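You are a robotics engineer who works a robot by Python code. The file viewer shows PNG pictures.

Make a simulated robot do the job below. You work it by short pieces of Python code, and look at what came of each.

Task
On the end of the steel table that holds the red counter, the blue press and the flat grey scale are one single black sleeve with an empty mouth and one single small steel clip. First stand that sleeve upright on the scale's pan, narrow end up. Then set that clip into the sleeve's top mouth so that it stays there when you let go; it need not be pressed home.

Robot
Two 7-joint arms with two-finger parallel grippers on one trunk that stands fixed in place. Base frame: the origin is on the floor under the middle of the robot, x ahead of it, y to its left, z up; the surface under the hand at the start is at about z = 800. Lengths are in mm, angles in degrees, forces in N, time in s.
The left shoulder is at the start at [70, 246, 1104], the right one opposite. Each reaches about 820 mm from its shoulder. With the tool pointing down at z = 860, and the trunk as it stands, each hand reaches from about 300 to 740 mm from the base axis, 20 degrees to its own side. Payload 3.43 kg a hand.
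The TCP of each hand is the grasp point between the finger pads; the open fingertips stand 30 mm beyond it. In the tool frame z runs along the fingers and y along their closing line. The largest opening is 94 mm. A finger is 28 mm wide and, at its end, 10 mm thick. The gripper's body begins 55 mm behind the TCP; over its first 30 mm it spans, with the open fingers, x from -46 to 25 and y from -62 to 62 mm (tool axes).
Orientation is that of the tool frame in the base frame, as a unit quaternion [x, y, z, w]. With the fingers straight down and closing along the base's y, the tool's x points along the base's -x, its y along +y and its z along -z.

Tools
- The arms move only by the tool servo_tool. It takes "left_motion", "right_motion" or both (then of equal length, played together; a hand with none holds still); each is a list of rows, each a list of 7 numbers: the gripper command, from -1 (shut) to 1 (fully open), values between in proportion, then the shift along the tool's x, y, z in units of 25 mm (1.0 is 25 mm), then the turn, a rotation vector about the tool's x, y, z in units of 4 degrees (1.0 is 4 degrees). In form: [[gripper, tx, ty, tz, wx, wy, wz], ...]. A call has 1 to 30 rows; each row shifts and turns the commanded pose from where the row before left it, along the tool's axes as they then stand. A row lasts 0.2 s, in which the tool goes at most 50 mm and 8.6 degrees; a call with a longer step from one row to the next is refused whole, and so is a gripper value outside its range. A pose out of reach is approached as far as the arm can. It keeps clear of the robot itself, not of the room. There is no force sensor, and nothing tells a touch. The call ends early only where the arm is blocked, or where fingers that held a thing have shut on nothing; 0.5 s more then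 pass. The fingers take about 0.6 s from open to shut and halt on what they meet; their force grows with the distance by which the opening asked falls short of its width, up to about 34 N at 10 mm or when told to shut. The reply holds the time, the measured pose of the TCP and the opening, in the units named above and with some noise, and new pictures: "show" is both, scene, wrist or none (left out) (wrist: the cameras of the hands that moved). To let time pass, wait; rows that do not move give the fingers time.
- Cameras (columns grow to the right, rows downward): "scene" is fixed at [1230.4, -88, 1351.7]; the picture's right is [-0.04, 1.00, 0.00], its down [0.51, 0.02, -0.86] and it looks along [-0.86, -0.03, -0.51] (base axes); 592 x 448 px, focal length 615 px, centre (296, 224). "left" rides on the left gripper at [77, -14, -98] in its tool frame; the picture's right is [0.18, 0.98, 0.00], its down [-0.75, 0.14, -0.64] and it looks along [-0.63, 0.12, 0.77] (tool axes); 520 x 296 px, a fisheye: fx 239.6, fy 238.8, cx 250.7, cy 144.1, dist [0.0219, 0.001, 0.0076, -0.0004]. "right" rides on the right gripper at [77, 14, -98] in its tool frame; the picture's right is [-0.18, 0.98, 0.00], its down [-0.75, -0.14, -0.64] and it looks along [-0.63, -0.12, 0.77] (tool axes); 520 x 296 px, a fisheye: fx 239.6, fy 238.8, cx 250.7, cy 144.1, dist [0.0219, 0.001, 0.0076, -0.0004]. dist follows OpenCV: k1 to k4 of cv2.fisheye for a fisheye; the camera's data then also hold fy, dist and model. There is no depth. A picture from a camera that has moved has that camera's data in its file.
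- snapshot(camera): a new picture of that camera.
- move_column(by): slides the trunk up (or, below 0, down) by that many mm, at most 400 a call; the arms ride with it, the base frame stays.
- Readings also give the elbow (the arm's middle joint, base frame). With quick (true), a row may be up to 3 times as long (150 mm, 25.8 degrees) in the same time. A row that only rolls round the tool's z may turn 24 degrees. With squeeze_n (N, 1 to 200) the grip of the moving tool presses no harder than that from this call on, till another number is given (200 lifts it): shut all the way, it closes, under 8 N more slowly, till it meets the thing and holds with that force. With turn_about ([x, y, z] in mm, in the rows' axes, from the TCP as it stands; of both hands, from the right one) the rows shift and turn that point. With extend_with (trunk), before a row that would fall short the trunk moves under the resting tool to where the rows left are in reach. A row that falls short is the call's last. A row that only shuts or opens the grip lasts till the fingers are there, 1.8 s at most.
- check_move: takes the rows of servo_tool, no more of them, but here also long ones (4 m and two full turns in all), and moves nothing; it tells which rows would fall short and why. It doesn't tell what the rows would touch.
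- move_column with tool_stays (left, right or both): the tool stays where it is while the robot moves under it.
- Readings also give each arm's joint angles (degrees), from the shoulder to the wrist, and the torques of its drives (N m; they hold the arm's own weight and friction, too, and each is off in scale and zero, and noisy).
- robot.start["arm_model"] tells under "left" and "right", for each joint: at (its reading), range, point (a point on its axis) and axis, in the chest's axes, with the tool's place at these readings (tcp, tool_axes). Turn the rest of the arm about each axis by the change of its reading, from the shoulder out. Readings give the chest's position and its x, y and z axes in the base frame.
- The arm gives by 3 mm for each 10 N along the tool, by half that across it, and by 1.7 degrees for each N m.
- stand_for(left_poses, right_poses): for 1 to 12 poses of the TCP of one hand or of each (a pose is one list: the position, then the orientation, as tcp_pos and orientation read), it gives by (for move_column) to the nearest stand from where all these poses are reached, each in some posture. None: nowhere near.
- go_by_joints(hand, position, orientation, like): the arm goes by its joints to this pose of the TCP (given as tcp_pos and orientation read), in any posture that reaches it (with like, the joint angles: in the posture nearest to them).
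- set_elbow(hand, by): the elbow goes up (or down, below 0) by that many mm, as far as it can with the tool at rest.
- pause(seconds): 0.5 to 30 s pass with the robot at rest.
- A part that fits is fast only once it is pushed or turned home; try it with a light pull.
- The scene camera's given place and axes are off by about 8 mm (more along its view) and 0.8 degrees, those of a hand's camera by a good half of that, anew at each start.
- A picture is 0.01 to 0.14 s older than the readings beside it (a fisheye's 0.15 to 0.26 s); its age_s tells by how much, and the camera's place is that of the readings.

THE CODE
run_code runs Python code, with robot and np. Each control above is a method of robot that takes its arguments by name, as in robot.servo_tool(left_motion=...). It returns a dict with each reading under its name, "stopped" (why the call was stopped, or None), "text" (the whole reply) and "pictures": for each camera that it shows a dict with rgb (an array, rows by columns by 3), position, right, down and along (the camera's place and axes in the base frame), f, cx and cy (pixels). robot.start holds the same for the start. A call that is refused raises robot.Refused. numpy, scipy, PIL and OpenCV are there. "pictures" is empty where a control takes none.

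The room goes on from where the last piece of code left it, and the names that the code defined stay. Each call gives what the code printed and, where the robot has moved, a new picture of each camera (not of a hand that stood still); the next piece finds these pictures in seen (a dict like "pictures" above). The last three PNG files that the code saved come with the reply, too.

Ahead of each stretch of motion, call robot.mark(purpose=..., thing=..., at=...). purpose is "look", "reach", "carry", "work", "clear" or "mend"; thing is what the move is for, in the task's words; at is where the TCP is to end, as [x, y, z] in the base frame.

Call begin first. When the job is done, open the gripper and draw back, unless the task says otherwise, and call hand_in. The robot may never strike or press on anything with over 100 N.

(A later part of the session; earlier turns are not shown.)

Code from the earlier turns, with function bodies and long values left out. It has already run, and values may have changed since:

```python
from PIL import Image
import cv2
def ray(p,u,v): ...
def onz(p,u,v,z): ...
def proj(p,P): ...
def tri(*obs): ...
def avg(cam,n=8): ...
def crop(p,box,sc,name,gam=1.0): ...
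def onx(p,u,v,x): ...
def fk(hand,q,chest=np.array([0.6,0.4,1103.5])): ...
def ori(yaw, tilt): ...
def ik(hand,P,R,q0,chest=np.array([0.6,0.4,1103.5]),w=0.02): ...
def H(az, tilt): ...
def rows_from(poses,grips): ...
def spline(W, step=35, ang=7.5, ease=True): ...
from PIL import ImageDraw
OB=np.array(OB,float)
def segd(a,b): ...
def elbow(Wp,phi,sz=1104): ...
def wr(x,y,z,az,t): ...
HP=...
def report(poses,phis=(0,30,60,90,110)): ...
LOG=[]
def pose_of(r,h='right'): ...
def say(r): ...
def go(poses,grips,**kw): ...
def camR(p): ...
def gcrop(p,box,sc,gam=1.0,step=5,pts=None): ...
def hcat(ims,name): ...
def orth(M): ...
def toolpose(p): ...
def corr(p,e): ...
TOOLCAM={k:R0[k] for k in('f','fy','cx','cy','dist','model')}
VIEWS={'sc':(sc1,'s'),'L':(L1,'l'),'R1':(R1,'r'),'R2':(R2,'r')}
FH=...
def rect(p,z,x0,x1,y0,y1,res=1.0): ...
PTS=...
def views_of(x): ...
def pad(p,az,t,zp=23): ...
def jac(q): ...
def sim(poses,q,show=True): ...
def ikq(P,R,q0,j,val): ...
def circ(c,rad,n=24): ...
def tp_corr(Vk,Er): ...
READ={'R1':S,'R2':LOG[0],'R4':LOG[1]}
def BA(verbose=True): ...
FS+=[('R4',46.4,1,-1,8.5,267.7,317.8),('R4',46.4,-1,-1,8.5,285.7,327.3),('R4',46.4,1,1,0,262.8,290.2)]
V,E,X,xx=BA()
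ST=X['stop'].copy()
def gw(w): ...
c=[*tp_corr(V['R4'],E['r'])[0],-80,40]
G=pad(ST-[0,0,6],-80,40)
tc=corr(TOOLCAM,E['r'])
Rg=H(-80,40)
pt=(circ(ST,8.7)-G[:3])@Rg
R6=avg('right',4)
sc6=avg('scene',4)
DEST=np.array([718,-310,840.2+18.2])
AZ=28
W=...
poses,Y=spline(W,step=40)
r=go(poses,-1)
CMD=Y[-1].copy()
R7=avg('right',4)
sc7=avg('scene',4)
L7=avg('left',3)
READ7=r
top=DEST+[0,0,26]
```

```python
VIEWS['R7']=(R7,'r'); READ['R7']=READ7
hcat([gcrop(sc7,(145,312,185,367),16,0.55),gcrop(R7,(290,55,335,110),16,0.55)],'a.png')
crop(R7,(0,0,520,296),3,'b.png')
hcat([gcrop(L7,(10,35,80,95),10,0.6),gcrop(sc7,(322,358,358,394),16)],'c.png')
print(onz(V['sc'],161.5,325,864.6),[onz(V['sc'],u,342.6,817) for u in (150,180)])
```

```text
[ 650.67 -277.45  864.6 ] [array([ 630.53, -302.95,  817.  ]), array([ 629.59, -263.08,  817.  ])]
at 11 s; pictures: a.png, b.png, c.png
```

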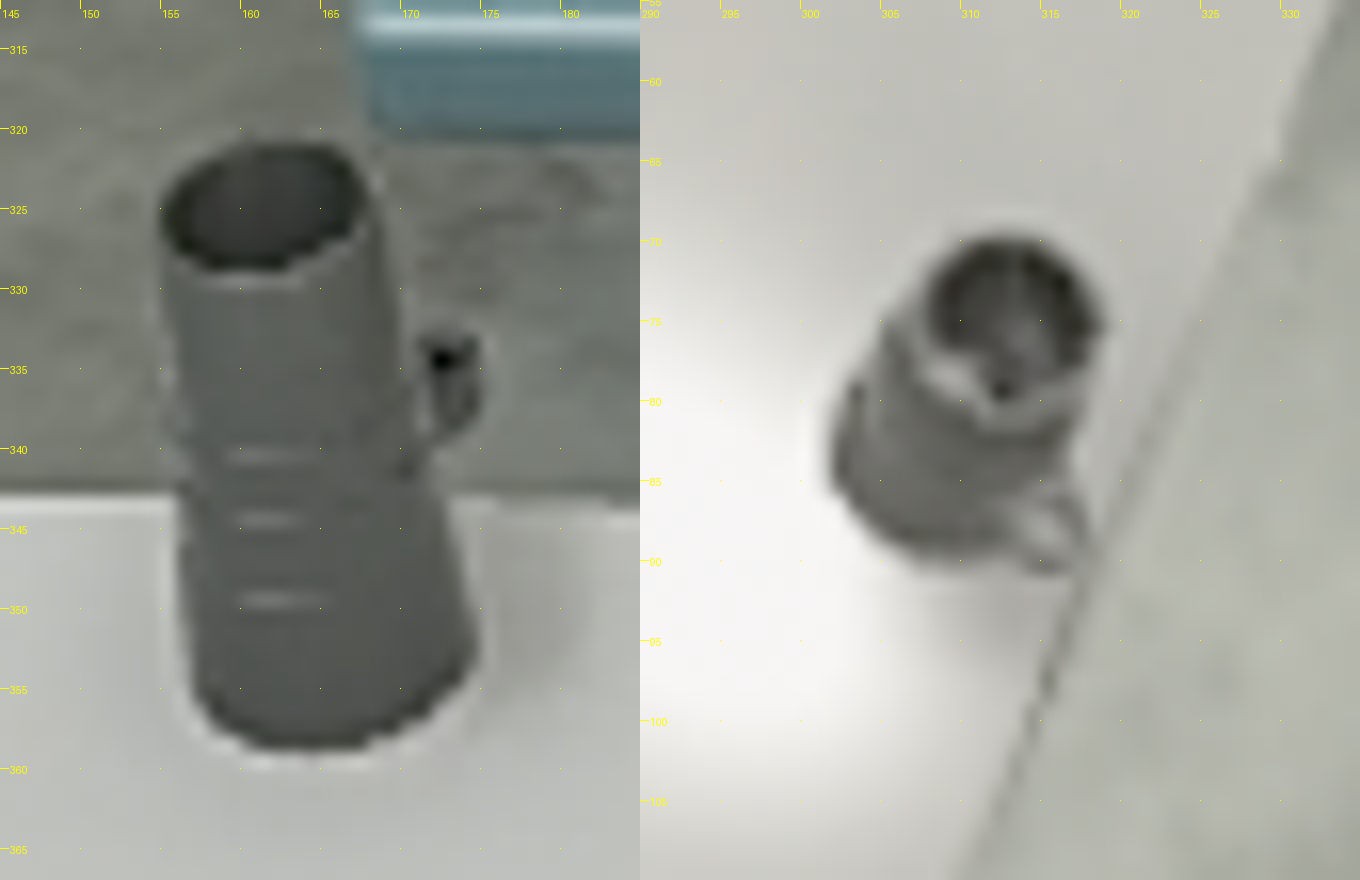

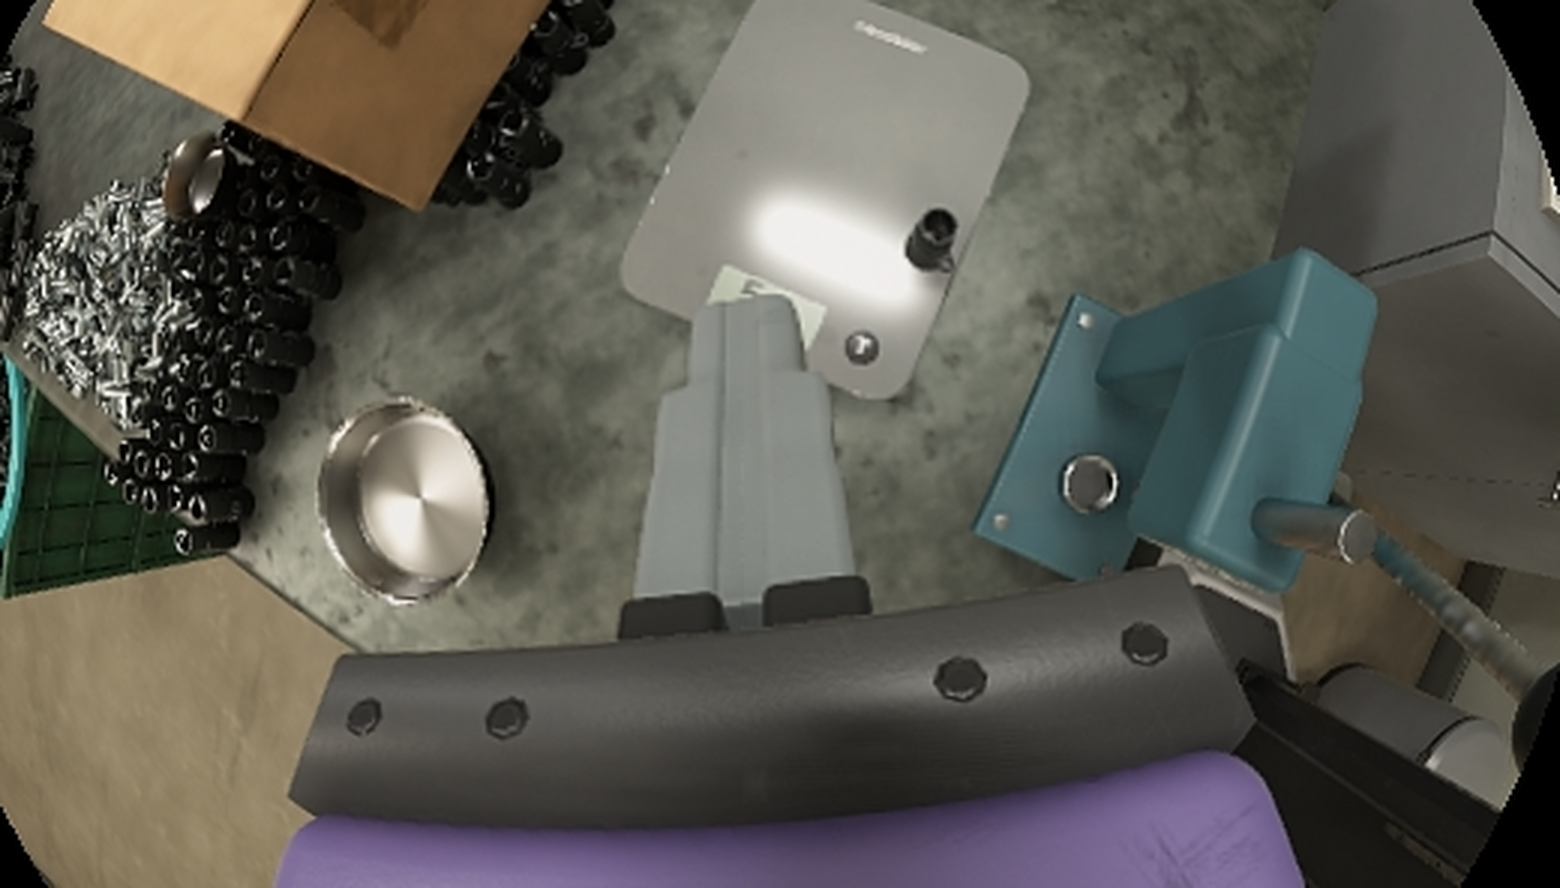

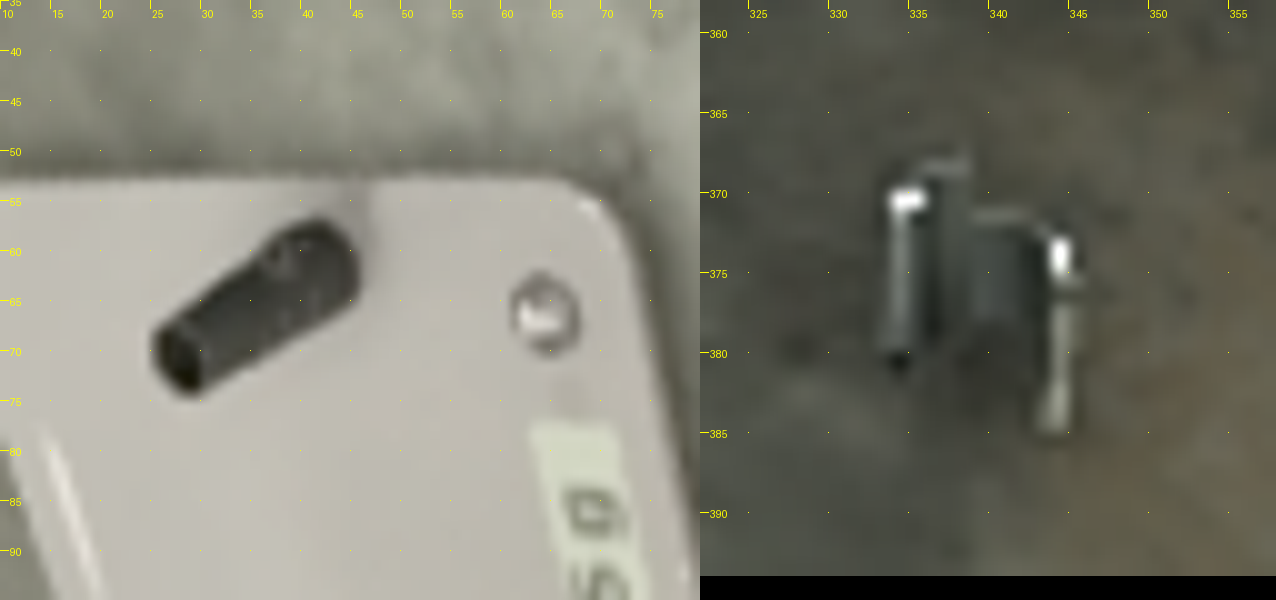

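```python
for n,uv in {'b2':(1001,521),'b3':(1085,320),'ring':(1090,484),'tare':(862,348),'ram':(1356,535)}.items(): PTS[n]['R7']=(uv[0]/3,uv[1]/3)
PTS['d1']['R7']=(275.8,102); PTS['d4']['R7']=(241.6,87.7)
PTS['stop2']={'sc':(161.5,325),'R7':(313.2,74.8)}
FH+=[(18.8,1,-1,231,103),(18.8,1,1,264.3,97),(35.6,1,-1,218,105.7),(35.6,1,1,278,95)]
V,E,X,xx=BA(); ST2=X['stop2'].copy()
print('head top edge',[onz(V['sc'],u,v,986) for u,v in[(165,195),(188,196),(243,197)]],[onz(V['R7'],u/3,v/3,986) for u,v in [(1300,255),(1275,330),(1197,535)]])
c=[*tp_corr(V['R7'],E['r'])[0],28-85.64,40]; print(c)
W=[c,wr(614,-140,1238,-32,34),wr(612,-250,1222,-3,26),wr(590,-305,1160,13,21),pad(ST2+[0,0,20],15,20,30)]
poses,Y=spline(W,step=40); sim(poses,r['right_joint angles'])
print(robot.check_move(right_motion=rows_from(poses,[0]*len(poses)))['text'])
report([(np.array(pad(ST2-[0,0,10],15,20,30)[:3]),H(15,20))])
```

```text
r [-2.59 -4.66 -2.73  0.44  0.84  0.1 ] s [ -0.    -7.16 -21.91   0.16   0.24   0.49] l [ 2.46 -0.9   3.41  0.13  0.22  0.51] a,b,zt [ 13.75   1.   798.96]
{'prior': (0.6, 1.87), 'FH': (0.7, 1.33), 'FS': (0.63, 1.11), 'read': (0.76, 2.05), 'sc': (0.51, 1.3), 'L': (0.36, 0.78), 'R1': (0.34, 0.59), 'R2': (0.98, 3.24), 'R3': (0.56, 1.59), 'R4': (0.67, 1.56), 'R7': (0.55, 1.4), 'tab': (0.0, 0.0)}
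{'b1': [487.0, -161.9, 816.7], 'b2': [555.0, -162.4, 816.7], 'b3': [554.4, -280.2, 816.2], 'ring': [520.5, -199.9, 824.4], 'tare': [660.1, -214.5, 817.9], 'knob': [511.2, 19.6, 863.4], 'ram': [520.5, -199.9, 1035.0], 'stop': [610.5, -132.4, 846.4], 'd1': [685.3, -226.8, 817.2], 'd2': [685.0, -202.1, 817.5], 'd3': [745.2, -202.7, 816.8], 'd4': [745.3, -227.3, 817.0], 'stop2': [649.6, -278.0, 863.7]}
head top edge [array([ 531.13, -284.89,  986.  ]), array([ 533.3 , -253.85,  986.  ]), array([ 534.6 , -180.89,  986.  ])] [array([ 536.8 , -285.92,  986.  ]), array([ 538.35, -256.98,  986.  ]), array([ 539.67, -185.54,  986.  ])]
[np.float64(669.0701528287836), np.float64(-159.36946587616598), np.float64(1065.2094686639334), -57.64, 40]
1 [ 677. -164. 1070.] [130.  -3.  31.  57.  91.  89.  66.] elb [ 309. -215. 1267.] wr [ 606.  -67. 1217.] fore 144 hand 86 left 148
2 [ 690. -174. 1076.] [129.   0.  33.  57.  92.  84.  60.] elb [ 310. -232. 1268.] wr [ 611.  -89. 1227.] fore 145 hand 88 left 172
3 [ 700. -184. 1079.] [129.   4.  35.  58.  92.  80.  54.] elb [ 310. -251. 1269.] wr [ 614. -113. 1233.] fore 146 hand 92 left 197
4 [ 704. -196. 1080.] [130.   9.  37.  60.  94.  76.  47.] elb [ 308. -272. 1270.] wr [ 614. -139. 1238.] fore 149 hand 99 left 223
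5 [ 704. -209. 1078.] [130.  14.  38.  63.  95.  73.  40.] elb [ 304. -295. 1270.] wr [ 612. -166. 1239.] fore 152 hand 109 left 249
6 [ 702. -223. 1073.] [130.  18.  40.  65.  96.  71.  32.] elb [ 300. -318. 1267.] wr [ 611. -193. 1237.] fore 155 hand 121 left 276
7 [ 699. -238. 1064.] [129.  22.  41.  66.  98.  69.  22.] elb [ 298. -338. 1260.] wr [ 611. -221. 1231.] fore 159 hand 122 left 302
8 [ 696. -253. 1052.] [128.  26.  43.  67. 100.  69.  12.] elb [ 295. -356. 1252.] wr [ 612. -248. 1223.] fore 165 hand 114 left 328
9 [ 685. -269. 1034.] [127.  31.  43.  69. 101.  68.   3.] elb [ 290. -376. 1243.] wr [ 608. -274. 1208.] fore 168 hand 97 left 353
10 [ 667. -285. 1005.] [127.  36.  43.  74. 102.  67.  -4.] elb [ 281. -399. 1233.] wr [ 597. -298. 1181.] fore 166 hand 74 left 376
11 [ 652. -290.  969.] [125.  39.  42.  78. 101.  63.  -5.] elb [ 278. -412. 1222.] wr [ 587. -305. 1147.] fore 155 hand 38 left 384
12 [ 643. -286.  931.] [122.  40.  41.  81. 100.  59.  -3.] elb [ 281. -416. 1211.] wr [ 580. -302. 1109.] fore 130 hand 16 left 381
13 [ 640. -281.  912.] [121.  40.  41.  82.  99.  56.  -0.] elb [ 284. -415. 1205.] wr [ 577. -297. 1090.] fore 111 hand 14 left 376
every row is in reach
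0 [ 640. -281.  882.] wrist [ 577. -298. 1060.] D 511 fore [83, 83, 83, 81, 76] hand 14 left 376
at 11 s; pictures: scene
```

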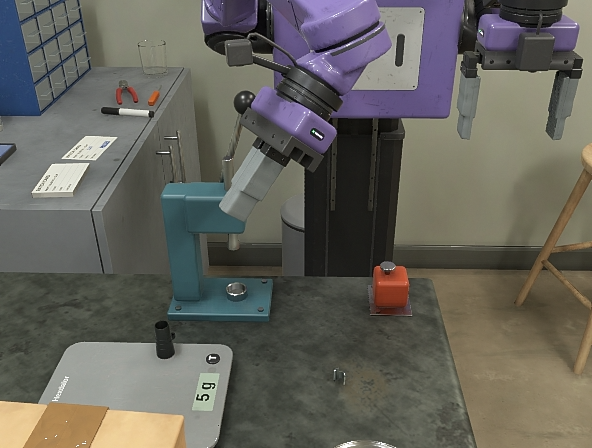

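```python
W=[c,wr(614,-140,1238,-32,33),wr(616,-245,1222,-5,23),wr(605,-292,1160,8,16),pad(ST2+[0,0,15],10,15,30)]
poses,Y=spline(W,step=40); sim(poses,r['right_joint angles'])
print(robot.check_move(right_motion=rows_from(poses,[0]*len(poses)))['text'])
robot.mark(purpose='mend',thing='black sleeve',at=[float(x) for x in pad(ST2-[0,0,11],10,15,30)[:3]])
r=go(poses,gw(36)); CMD=Y[-1].copy()
R8=avg('right',4); sc8=avg('scene',4); print(toolpose(R8)[0]-CMD[:3]); READ8=r
tc=corr(TOOLCAM,E['r'])
def inhand(Pw,C): return proj(tc,(np.atleast_2d(Pw)-C[:3])@H(*C[3:]))
hcat([gcrop(R8,(210,80,300,170),8,0.6,pts=inhand(circ(ST2,8.7),CMD)),gcrop(sc8,(120,270,210,360),8,0.6,pts=proj(V['sc'],circ(ST2,8.7)))],'b.png')
crop(R8,(0,0,520,296),3,'a.png')
```

```text
1 [ 676. -163. 1069.] [130.  -3.  31.  58.  91.  89.  67.] elb [ 309. -214. 1267.] wr [ 606.  -66. 1217.] fore 144 hand 86 left 147
2 [ 689. -172. 1075.] [130.   0.  33.  58.  92.  85.  61.] elb [ 310. -231. 1269.] wr [ 610.  -87. 1226.] fore 145 hand 87 left 170
3 [ 697. -182. 1078.] [129.   4.  35.  58.  93.  81.  54.] elb [ 310. -250. 1269.] wr [ 613. -111. 1232.] fore 146 hand 90 left 194
4 [ 702. -193. 1079.] [130.   8.  37.  60.  94.  77.  48.] elb [ 308. -270. 1270.] wr [ 614. -135. 1237.] fore 148 hand 97 left 219
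5 [ 701. -205. 1077.] [130.  13.  38.  62.  95.  75.  40.] elb [ 305. -291. 1270.] wr [ 613. -161. 1240.] fore 152 hand 106 left 244
6 [ 699. -218. 1071.] [130.  17.  40.  64.  97.  73.  32.] elb [ 302. -312. 1266.] wr [ 613. -187. 1238.] fore 155 hand 120 left 270
7 [ 696. -233. 1062.] [129.  21.  41.  65.  99.  72.  23.] elb [ 300. -332. 1260.] wr [ 614. -214. 1232.] fore 158 hand 120 left 296
8 [ 691. -248. 1050.] [128.  25.  42.  65. 101.  72.  13.] elb [ 299. -348. 1252.] wr [ 616. -240. 1224.] fore 163 hand 117 left 321
9 [ 681. -265. 1030.] [126.  28.  43.  66. 102.  73.   4.] elb [ 296. -365. 1243.] wr [ 615. -265. 1208.] fore 165 hand 98 left 345
10 [ 666. -280.  999.] [125.  32.  42.  70. 102.  72.  -3.] elb [ 292. -383. 1233.] wr [ 610. -286. 1181.] fore 162 hand 76 left 366
11 [ 653. -285.  964.] [123.  34.  41.  74. 102.  69.  -4.] elb [ 291. -394. 1223.] wr [ 602. -292. 1147.] fore 150 hand 47 left 372
12 [ 645. -283.  926.] [121.  36.  41.  76. 101.  65.  -1.] elb [ 294. -398. 1211.] wr [ 596. -291. 1110.] fore 135 hand 29 left 370
13 [ 642. -279.  908.] [119.  36.  41.  77. 101.  62.   1.] elb [ 297. -398. 1204.] wr [ 594. -288. 1091.] fore 117 hand 24 left 367
every row is in reach
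stopped None
time_s 14.3
right_tcp_pos [641.8, -279.2, 906.7]
right_orientation [0.987, 0.087, 0.131, -0.014]
right_gripper_width 35.9
right_joint angles [118.9, 35.6, 40.7, 77.5, 100.6, 61.8, 0.7]
right_joint torques [16.83, -1.18, 6.88, -4.06, -0.2, -0.29, 0.06]
right_elbow [299.0, -402.0, 1200.3]
chest position [0.6, 0.4, 1104.0]
err [-0.14  0.18 -0.98] [ 0.3  -0.09  0.11]
[ 0.66  1.29 -1.  ]
at 14 s; pictures: scene, right, b.png, a.png
```

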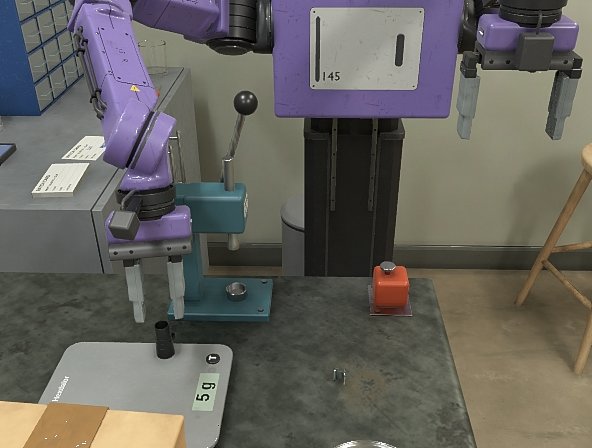

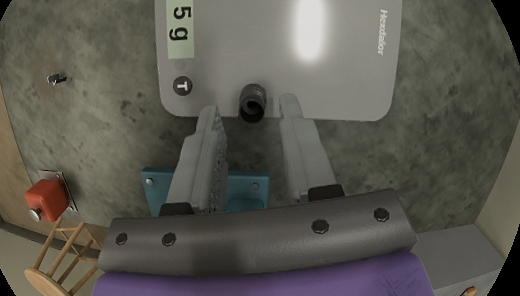

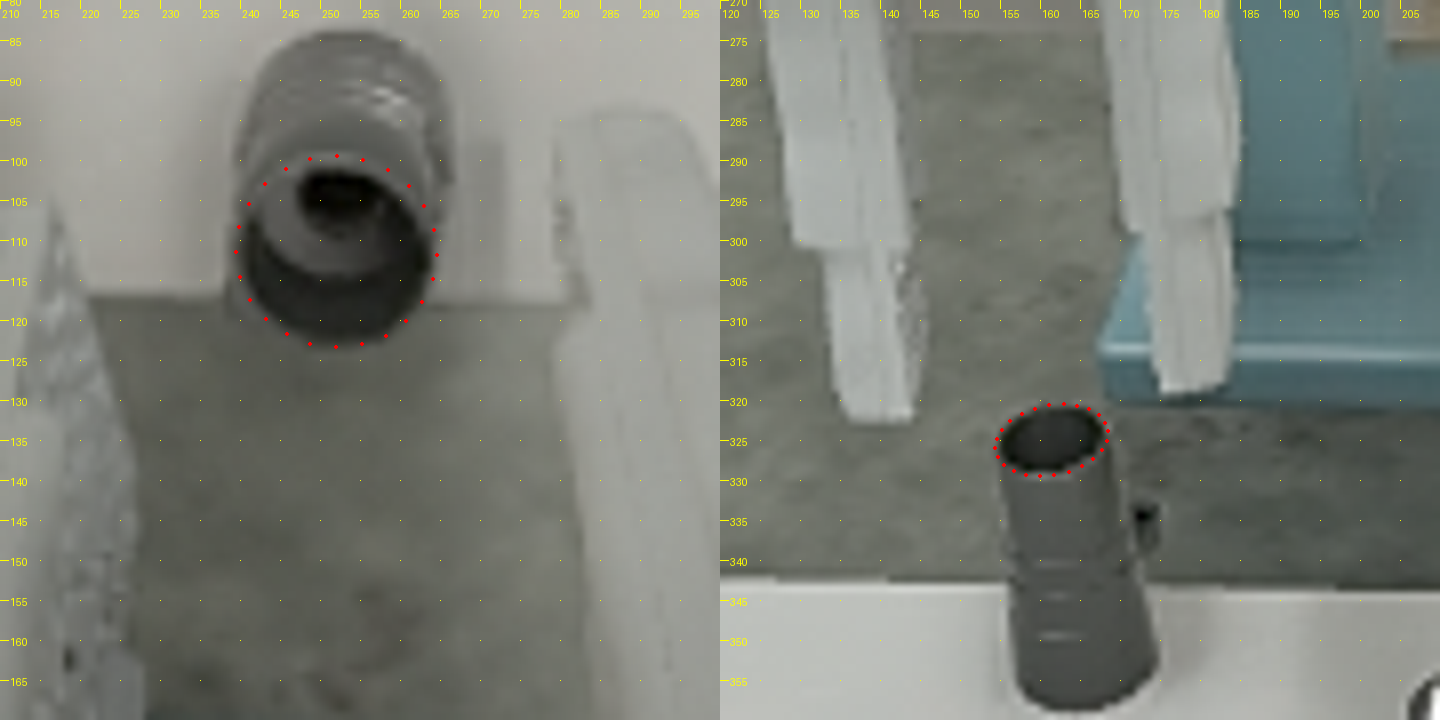

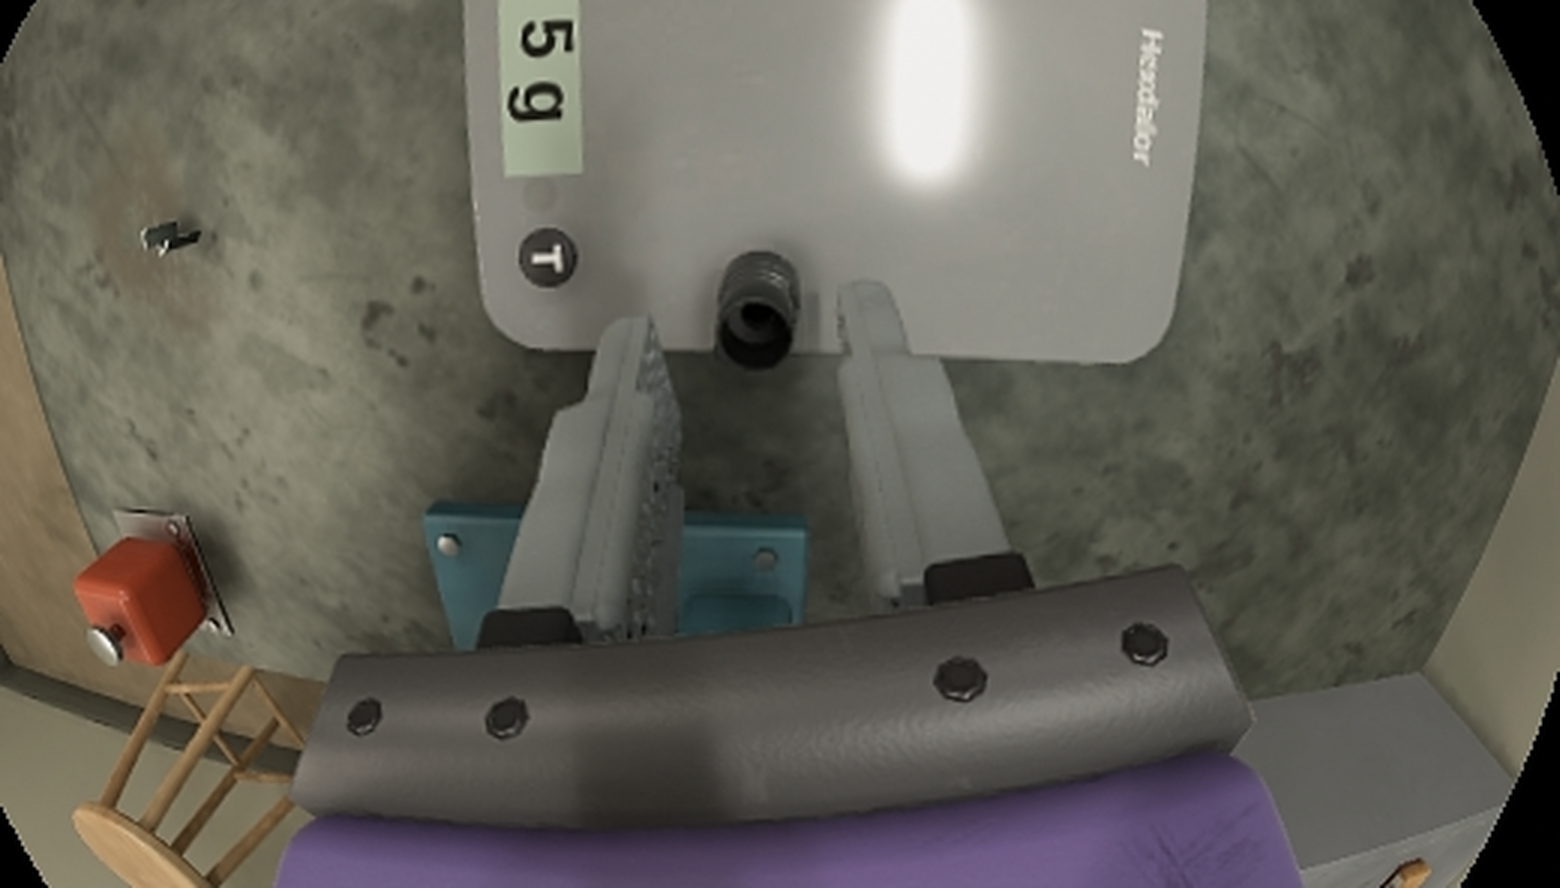

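```python
def mv(targets,grip,step=20,extra=None,**kw):
    global CMD,r
    poses,Y=spline([CMD,*targets],step=step)
    g=[grip]*(len(poses)-1) if np.isscalar(grip) else list(grip)+[grip[-1]]*(len(poses)-1-len(grip))
    for e in (extra or []): poses.append(poses[-1]); g.append(e)
    r=go(poses,g,**kw); CMD=Y[-1].copy()
    return r
G=pad(ST2-[0,0,11],10,15,30)
mv([G],gw(30),step=15,extra=[-1],squeeze_n=7)
R9=avg('right',4); sc9=avg('scene',4); print(toolpose(R9)[0]-CMD[:3])
hcat([gcrop(R9,(210,75,300,165),8,0.6,pts=inhand(np.r_[circ(ST2,8.7),circ(ST2-[0,0,47],10.9)],CMD)),gcrop(sc9,(130,300,230,412),7,0.6,pts=proj(V['sc'],circ(ST2,8.7)))],'b.png')
```

```text
stopped None
time_s 16.3
right_tcp_pos [641.0, -277.8, 879.8]
right_orientation [0.987, 0.087, 0.131, -0.014]
right_gripper_width 18.8
right_joint angles [115.7, 35.3, 40.8, 76.9, 100.1, 58.9, 2.1]
right_joint torques [17.15, -2.15, 6.53, -4.45, 0.05, -0.17, -0.1]
right_elbow [303.2, -397.0, 1191.9]
chest position [0.5, 0.4, 1104.0]
err [-0.94  1.58 -1.88] [ 0.3  -0.09  0.11]
[ 1.33  0.87 -0.39]
at 16 s; pictures: scene, right, b.png
```

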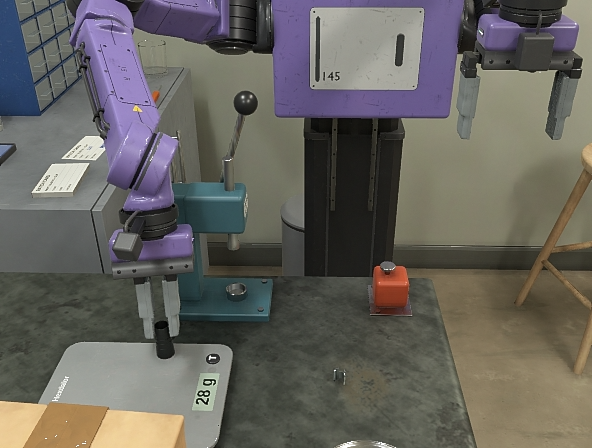

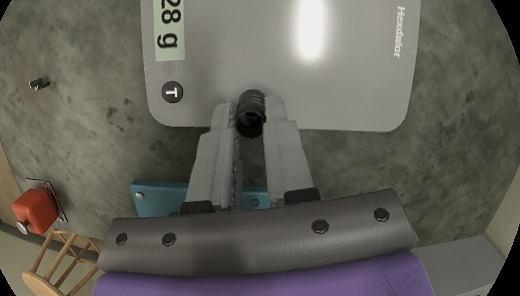

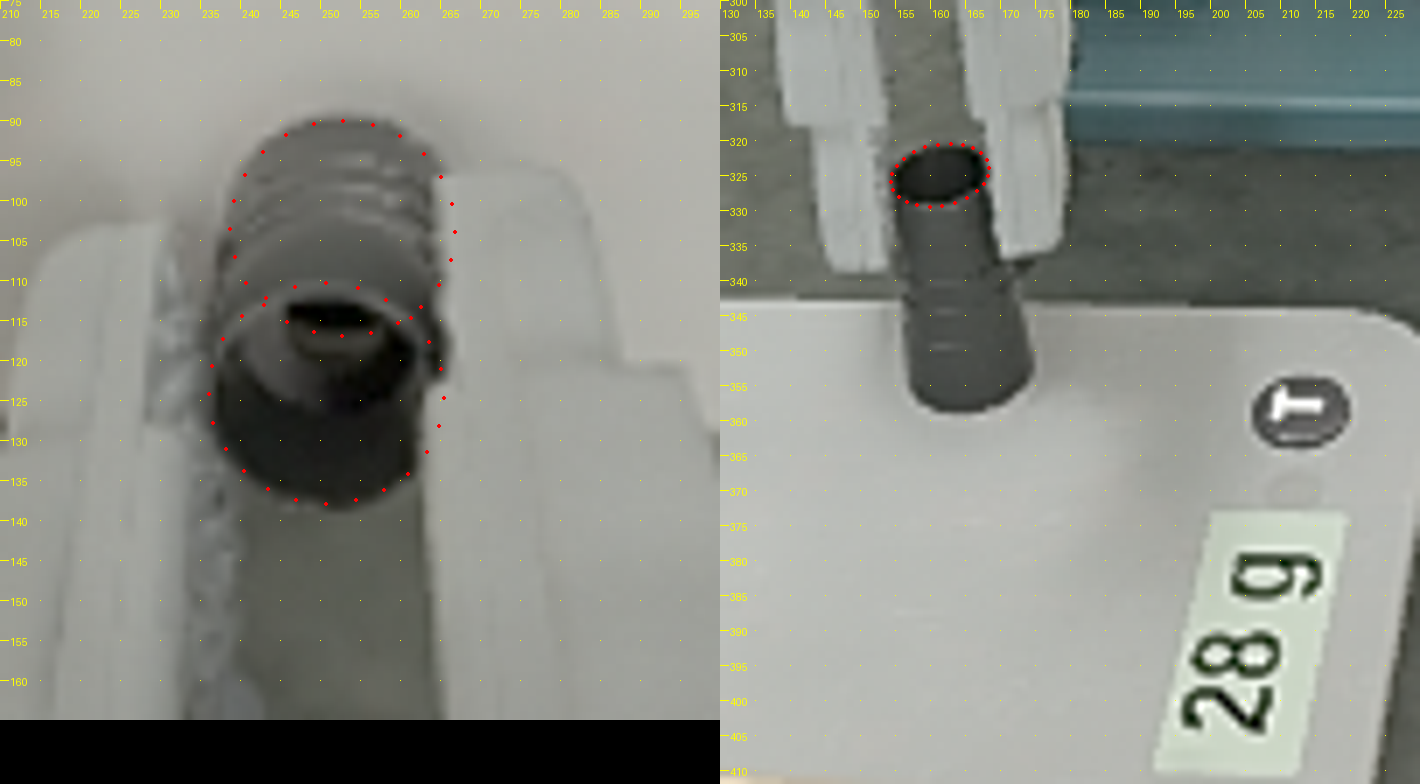

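```python
G2=CMD.copy()
D2=np.array([712,-310,ST2[2]])
robot.mark(purpose='mend',thing='black sleeve',at=[float(x) for x in pad(D2-[0,0,11],10,15,30)[:3]])
mv([G2+[1,0,5,0,0]],-1,step=15,squeeze_n=3)
R10=avg('right',4); sc10=avg('scene',4); print(toolpose(R10)[0]-CMD[:3])
hcat([gcrop(R10,(210,75,300,165),8,0.6,pts=inhand(np.r_[circ(ST2,8.7),circ(ST2-[0,0,47],10.9)],G2)),gcrop(sc10,(130,300,230,412),7,0.6,pts=proj(V['sc'],circ(ST2+[1,0,5],8.7)))],'b.png')
```

```text
stopped None
time_s 17.3
right_tcp_pos [641.9, -278.3, 884.6]
right_orientation [0.987, 0.088, 0.13, -0.015]
right_gripper_width 18.7
right_joint angles [116.2, 35.3, 40.9, 76.8, 100.2, 59.5, 1.7]
right_joint torques [18.42, -1.67, 6.92, -4.25, -0.05, -0.14, 0.07]
right_elbow [302.3, -396.9, 1193.5]
chest position [0.6, 0.4, 1104.0]
err [-1.04  1.08 -2.08] [0.39 0.03 0.24]
[-1.1   0.69 -0.97]
at 17 s; pictures: scene, right, b.png
```

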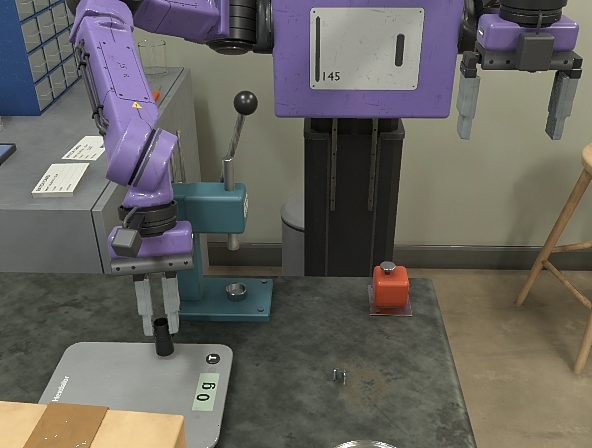

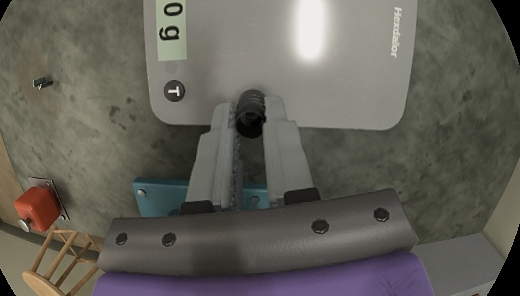

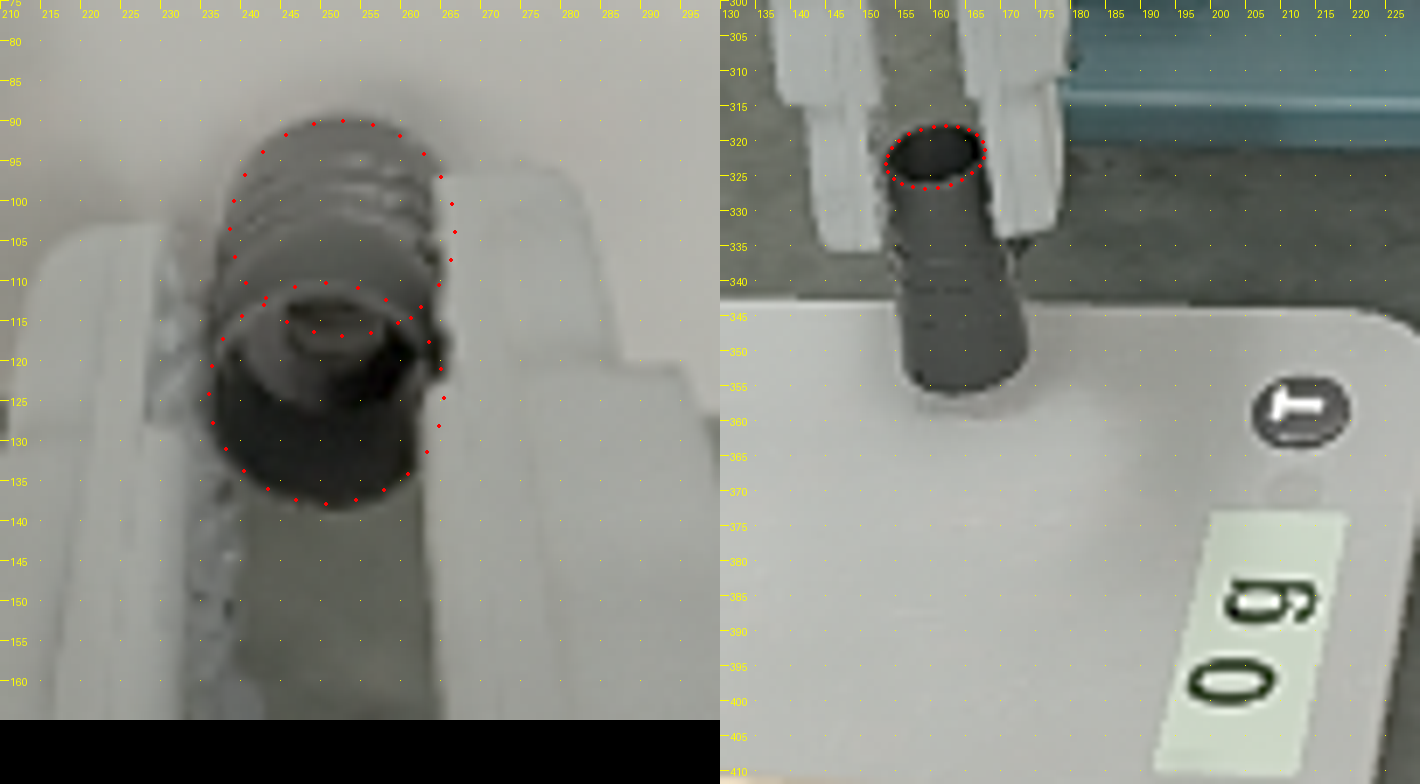

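```python
P2=np.array(pad(D2-[0,0,11],10,15,30))
mv([(G2+P2)/2+[0,0,9,0,0],P2+[-1,0.5,5,0,0],P2+[0,0,0.2,0,0]],-1,step=14)
R11=avg('right',4); sc11=avg('scene',4); print(toolpose(R11)[0]-CMD[:3])
hcat([gcrop(R11,(210,75,300,165),8,0.6,pts=inhand(np.r_[circ(ST2,8.7),circ(ST2-[0,0,47],10.9)],G2)),gcrop(sc11,(95,320,225,420),7,0.6,pts=proj(V['sc'],np.r_[circ(D2,8.7),circ(D2-[0,0,47],10.9)]))],'b.png')
```

```text
stopped None
time_s 19.2
right_tcp_pos [705.1, -310.0, 880.5]
right_orientation [0.987, 0.088, 0.13, -0.015]
right_gripper_width 18.7
right_joint angles [104.3, 27.5, 46.3, 49.7, 106.7, 66.9, -16.8]
right_joint torques [18.59, -0.73, 4.81, -4.2, -0.07, -0.21, 0.02]
right_elbow [333.2, -361.2, 1148.5]
chest position [0.6, 0.4, 1104.0]
err [ 0.75  1.35 -1.38] [0.39 0.03 0.24]
[-0.14  0.86 -0.17]
at 19 s; pictures: scene, right, b.png
```

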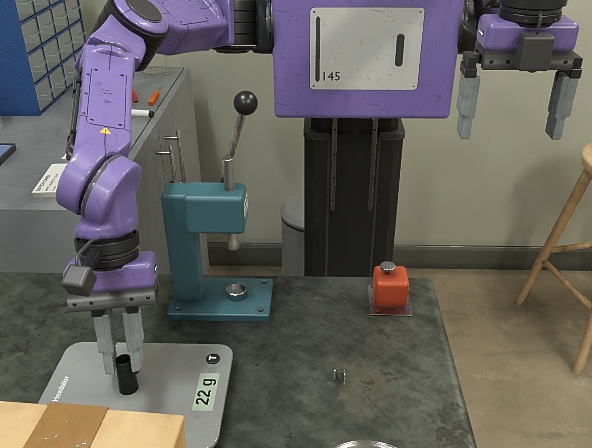

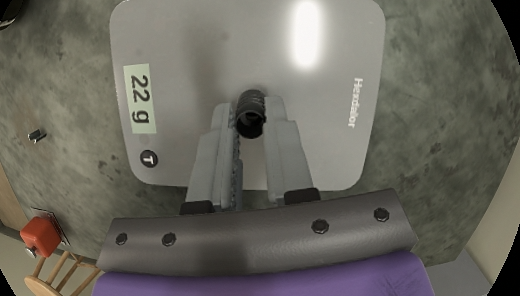

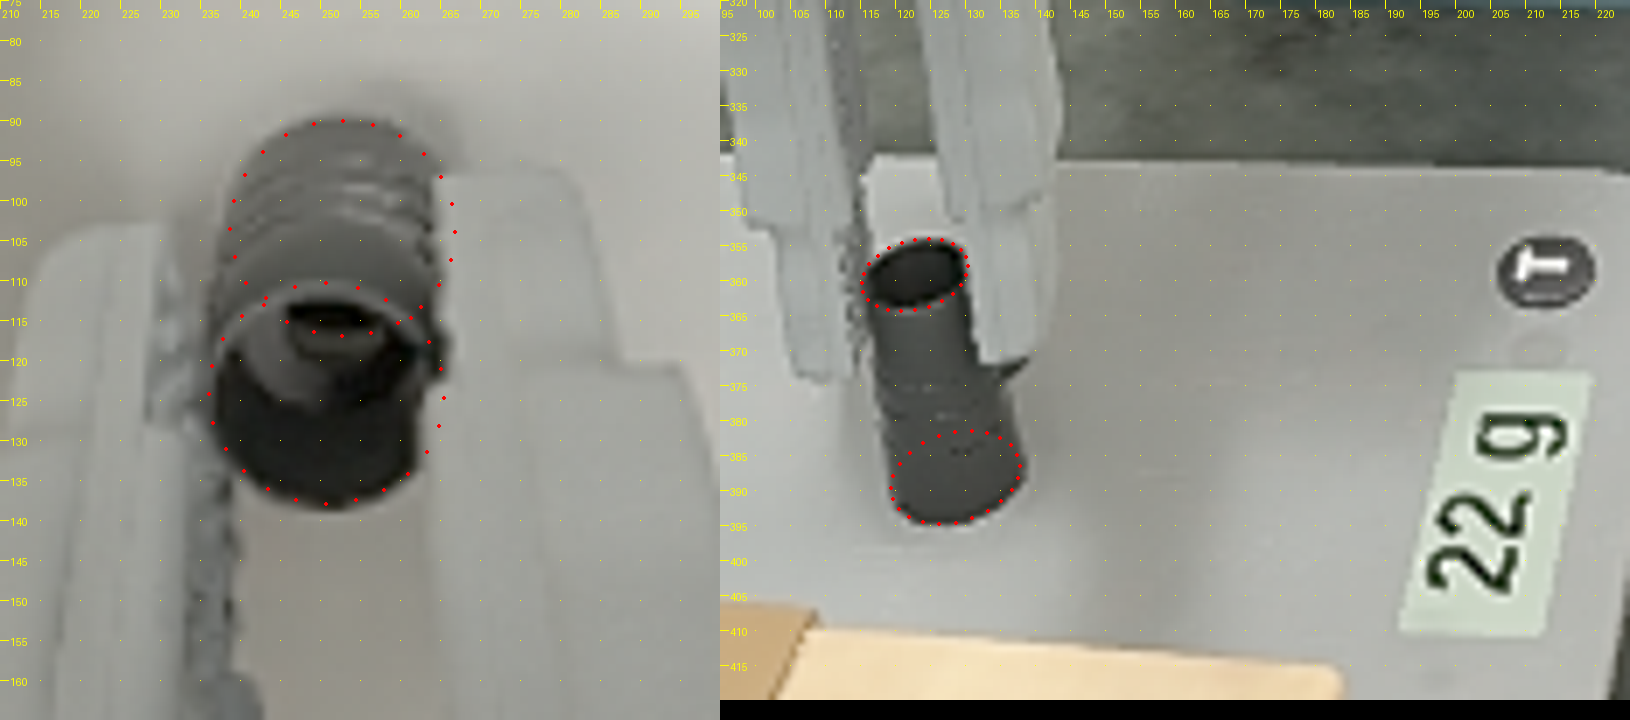

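```python
VIEWS['R8']=(R8,'r'); READ['R8']=READ8
for n,uv in {'b2':(449,545),'b3':(766,559),'tare':(548,257),'d1':(582,173),'d2':(505,176),'knob':(103,648),'stop2':(251.8*3,111.7*3)}.items(): PTS[n]['R8']=(uv[0]/3,uv[1]/3)
FS+=[('R8',35.9,1,1,0,144,322.7),('R8',35.9,1,-1,0,175,319.2)]
V,E,X,xx=BA(); tc=corr(TOOLCAM,E['r'])
CL,res=tri((V['sc'],339.5,377),(V['R2'],241.3,169),(V['R8'],56.5,79.3),(V['L'],135.8,76.3)); print(CL,res)
def look(p,C,half=16,n=420,gam=0.7,pts=None):
    # virtual upright view centred on C
    o=np.array(p['position']); d=C-o; d/=np.linalg.norm(d); rt=np.cross(d,[0,0,1.]); rt/=np.linalg.norm(rt); dn=np.cross(d,rt)
    g=(np.arange(n)+.5)/n*2*half-half; A,B=np.meshgrid(g,g)
    uv=proj(p,C+A.reshape(-1,1)*rt+B.reshape(-1,1)*dn).astype(np.float32)-.5
    a=cv2.remap((p['f32'] if 'f32' in p else p['rgb']).astype(np.float32),uv[:,0].reshape(n,n),uv[:,1].reshape(n,n),cv2.INTER_CUBIC).clip(0,255)
    im=Image.fromarray((255*(a/255)**gam).astype(np.uint8)); dr=ImageDraw.Draw(im)
    dr.text((4,4),'from az %.0f el %.0f'%(np.degrees(np.arctan2(-d[1],-d[0])),np.degrees(np.arcsin(-d[2]))),fill='yellow')
    for i in range(-15,16,5):
        for j in range(-15,16,5): dr.point([(i+half)/2/half*n,(j+half)/2/half*n],fill='yellow')
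    if pts is not None:
        for P in pts:
            v=P-o; v=v/(v@d)*np.linalg.norm(C-o); x,y=(v@rt+half)/2/half*n,(v@dn+half)/2/half*n; dr.ellipse([x-1,y-1,x+1,y+1],fill='red')
    return im
def grid(ims,nc,name):
    w,h=ims[0].size; o=Image.new('RGB',(w*nc,h*(-(-len(ims)//nc))))
    for i,m in enumerate(ims): o.paste(m,(w*(i%nc),h*(i//nc)))
    o.save(name)
CV=[V['sc'],V['L'],V['R2'],V['R3'],V['R8'],corr(R9,E['r']),corr(R10,E['r']),corr(R11,E['r'])]
grid([look(p,CL,n=380) for p in CV],4,'a.png')
```

```text
r [-2.44 -4.75 -2.9   0.39  0.79  0.08] s [  0.34  -7.99 -21.12   0.1    0.21   0.45] l [ 2.44 -0.99  3.39  0.09  0.23  0.51] a,b,zt [ 13.75   1.02 799.13]
{'prior': (0.58, 1.76), 'FH': (0.72, 1.31), 'FS': (0.55, 1.12), 'read': (0.72, 2.04), 'sc': (0.55, 1.06), 'L': (0.35, 0.85), 'R1': (0.4, 0.69), 'R2': (0.97, 3.2), 'R3': (0.59, 1.6), 'R4': (0.65, 1.55), 'R7': (0.64, 1.54), 'R8': (0.34, 0.73), 'tab': (0.0, 0.0)}
{'b1': [487.0, -161.8, 816.3], 'b2': [555.1, -162.2, 816.7], 'b3': [554.6, -279.9, 816.0], 'ring': [520.6, -199.8, 824.1], 'tare': [660.3, -214.3, 818.0], 'knob': [510.8, 19.4, 863.1], 'ram': [520.4, -199.8, 1034.9], 'stop': [610.6, -132.3, 846.5], 'd1': [685.2, -226.3, 817.7], 'd2': [685.2, -202.1, 817.3], 'd3': [745.3, -202.4, 817.0], 'd4': [745.4, -226.9, 817.3], 'stop2': [650.1, -277.4, 864.1]}
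[677.38 -52.64 808.72] [np.float64(0.96), np.float64(1.15), np.float64(0.28), np.float64(1.21)]
at 19 s; pictures: a.png
```

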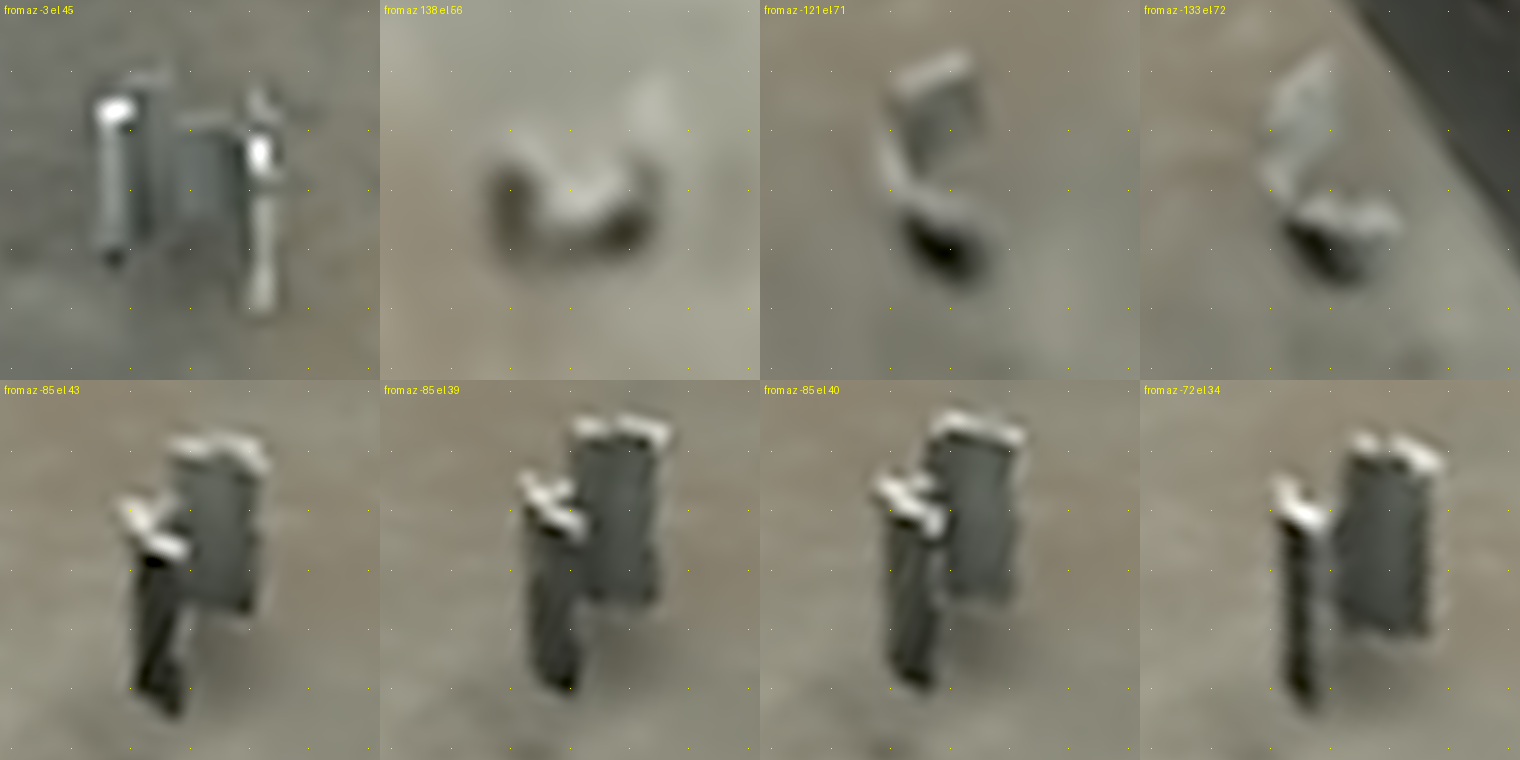

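```python
up=wr(628,-270,1190,0,19)
robot.mark(purpose='clear',thing='black sleeve',at=[float(x) for x in up[:3]])
poses,Y=spline([CMD,CMD+[-2,0,35,0,0],up],step=35)
poses=[poses[0]]+poses
print(robot.check_move(right_motion=rows_from(poses,[0]*len(poses)))['text'])
r=go(poses,gw(34)); CMD=Y[-1].copy()
R12=avg('right',3); sc12=avg('scene',6); READ12=r
q_now=np.array(r['right_joint angles'])
mid=wr(606,-12,1150,-33,25); print(mid)
qm,e=ikq(np.array(mid[:3]),H(*mid[3:]),q_now,2,16); print(qm,e)
for t in np.linspace(0,1,9):
    p,R,pts=fk('right',q_now+(qm-q_now)*t); hp=p+HP@R.T
    print(p.round(0),pts[5].round(0),'fore',round(segd(pts[4],pts[5])),'hand',round((np.linalg.norm(hp[:,None]-OB[None,:,:3],axis=2)-OB[:,3]).min()))
sim(spline([mid,pad([677,-53,835],-33,25,30),pad([677,-53,808],-33,25,30)])[0],qm)
gcrop(sc12,(95,320,225,420),7,0.6,pts=proj(V['sc'],np.r_[circ(D2,8.7),circ(D2-[0,0,47],10.9)])).save('b.png')
```

```text
every row is in reach
stopped None
time_s 21.3
right_tcp_pos [689.6, -269.4, 1009.5]
right_orientation [0.986, 0.001, 0.165, 0.001]
right_gripper_width 33.7
right_joint angles [122.2, 27.6, 44.4, 62.7, 101.0, 73.7, 1.8]
right_joint torques [18.59, -1.47, 6.27, -4.59, -0.1, -0.16, 0.09]
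right_elbow [305.7, -359.7, 1226.5]
chest position [0.5, 0.4, 1104.0]
err [-0.26  0.6  -0.85] [-0.13 -0.    0.09]
[np.float64(673.3431245436542), np.float64(-55.73313642829473), np.float64(977.8015204630365), -33, 25]
[124.64 -18.15  16.    52.52 132.8   69.15  49.76] 1.0322786942220146e-12
[ 690. -269. 1010.] [ 628. -269. 1190.] fore 159 hand 102
[ 690. -240. 1003.] [ 632. -235. 1184.] fore 139 hand 100
[ 690. -212.  997.] [ 634. -202. 1178.] fore 122 hand 93
[ 689. -186.  992.] [ 634. -170. 1173.] fore 108 hand 87
[ 687. -160.  987.] [ 632. -138. 1168.] fore 100 hand 79
[ 684. -134.  984.] [ 629. -106. 1163.] fore 99 hand 73
[ 682. -108.  981.] [ 623.  -75. 1158.] fore 104 hand 77
[678. -82. 979.] [ 616.  -43. 1154.] fore 116 hand 93
[673. -56. 978.] [ 606.  -12. 1150.] fore 133 hand 117
1 [672. -54. 964.] [124. -19.  16.  53. 133.  67.  51.] elb [ 313. -146. 1231.] wr [ 605.  -10. 1136.] fore 127 hand 116 left 96
2 [669. -50. 935.] [121. -19.  15.  54. 133.  64.  55.] elb [ 316. -142. 1220.] wr [ 602.   -6. 1108.] fore 117 hand 119 left 91
3 [668. -48. 907.] [119. -20.  14.  54. 132.  61.  58.] elb [ 321. -139. 1207.] wr [ 600.   -4. 1079.] fore 108 hand 117 left 87
4 [667. -46. 878.] [115. -21.  13.  53. 132.  59.  60.] elb [ 325. -136. 1192.] wr [ 599.   -3. 1050.] fore 100 hand 116 left 92
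5 [666. -46. 850.] [111. -21.  12.  52. 131.  57.  62.] elb [ 330. -134. 1173.] wr [ 599.   -2. 1022.] fore 93 hand 116 left 106
6 [666. -46. 835.] [109. -22.  11.  51. 131.  56.  63.] elb [ 332. -133. 1164.] wr [ 599.   -2. 1007.] fore 91 hand 117 left 115
at 21 s; pictures: scene, right, b.png
```

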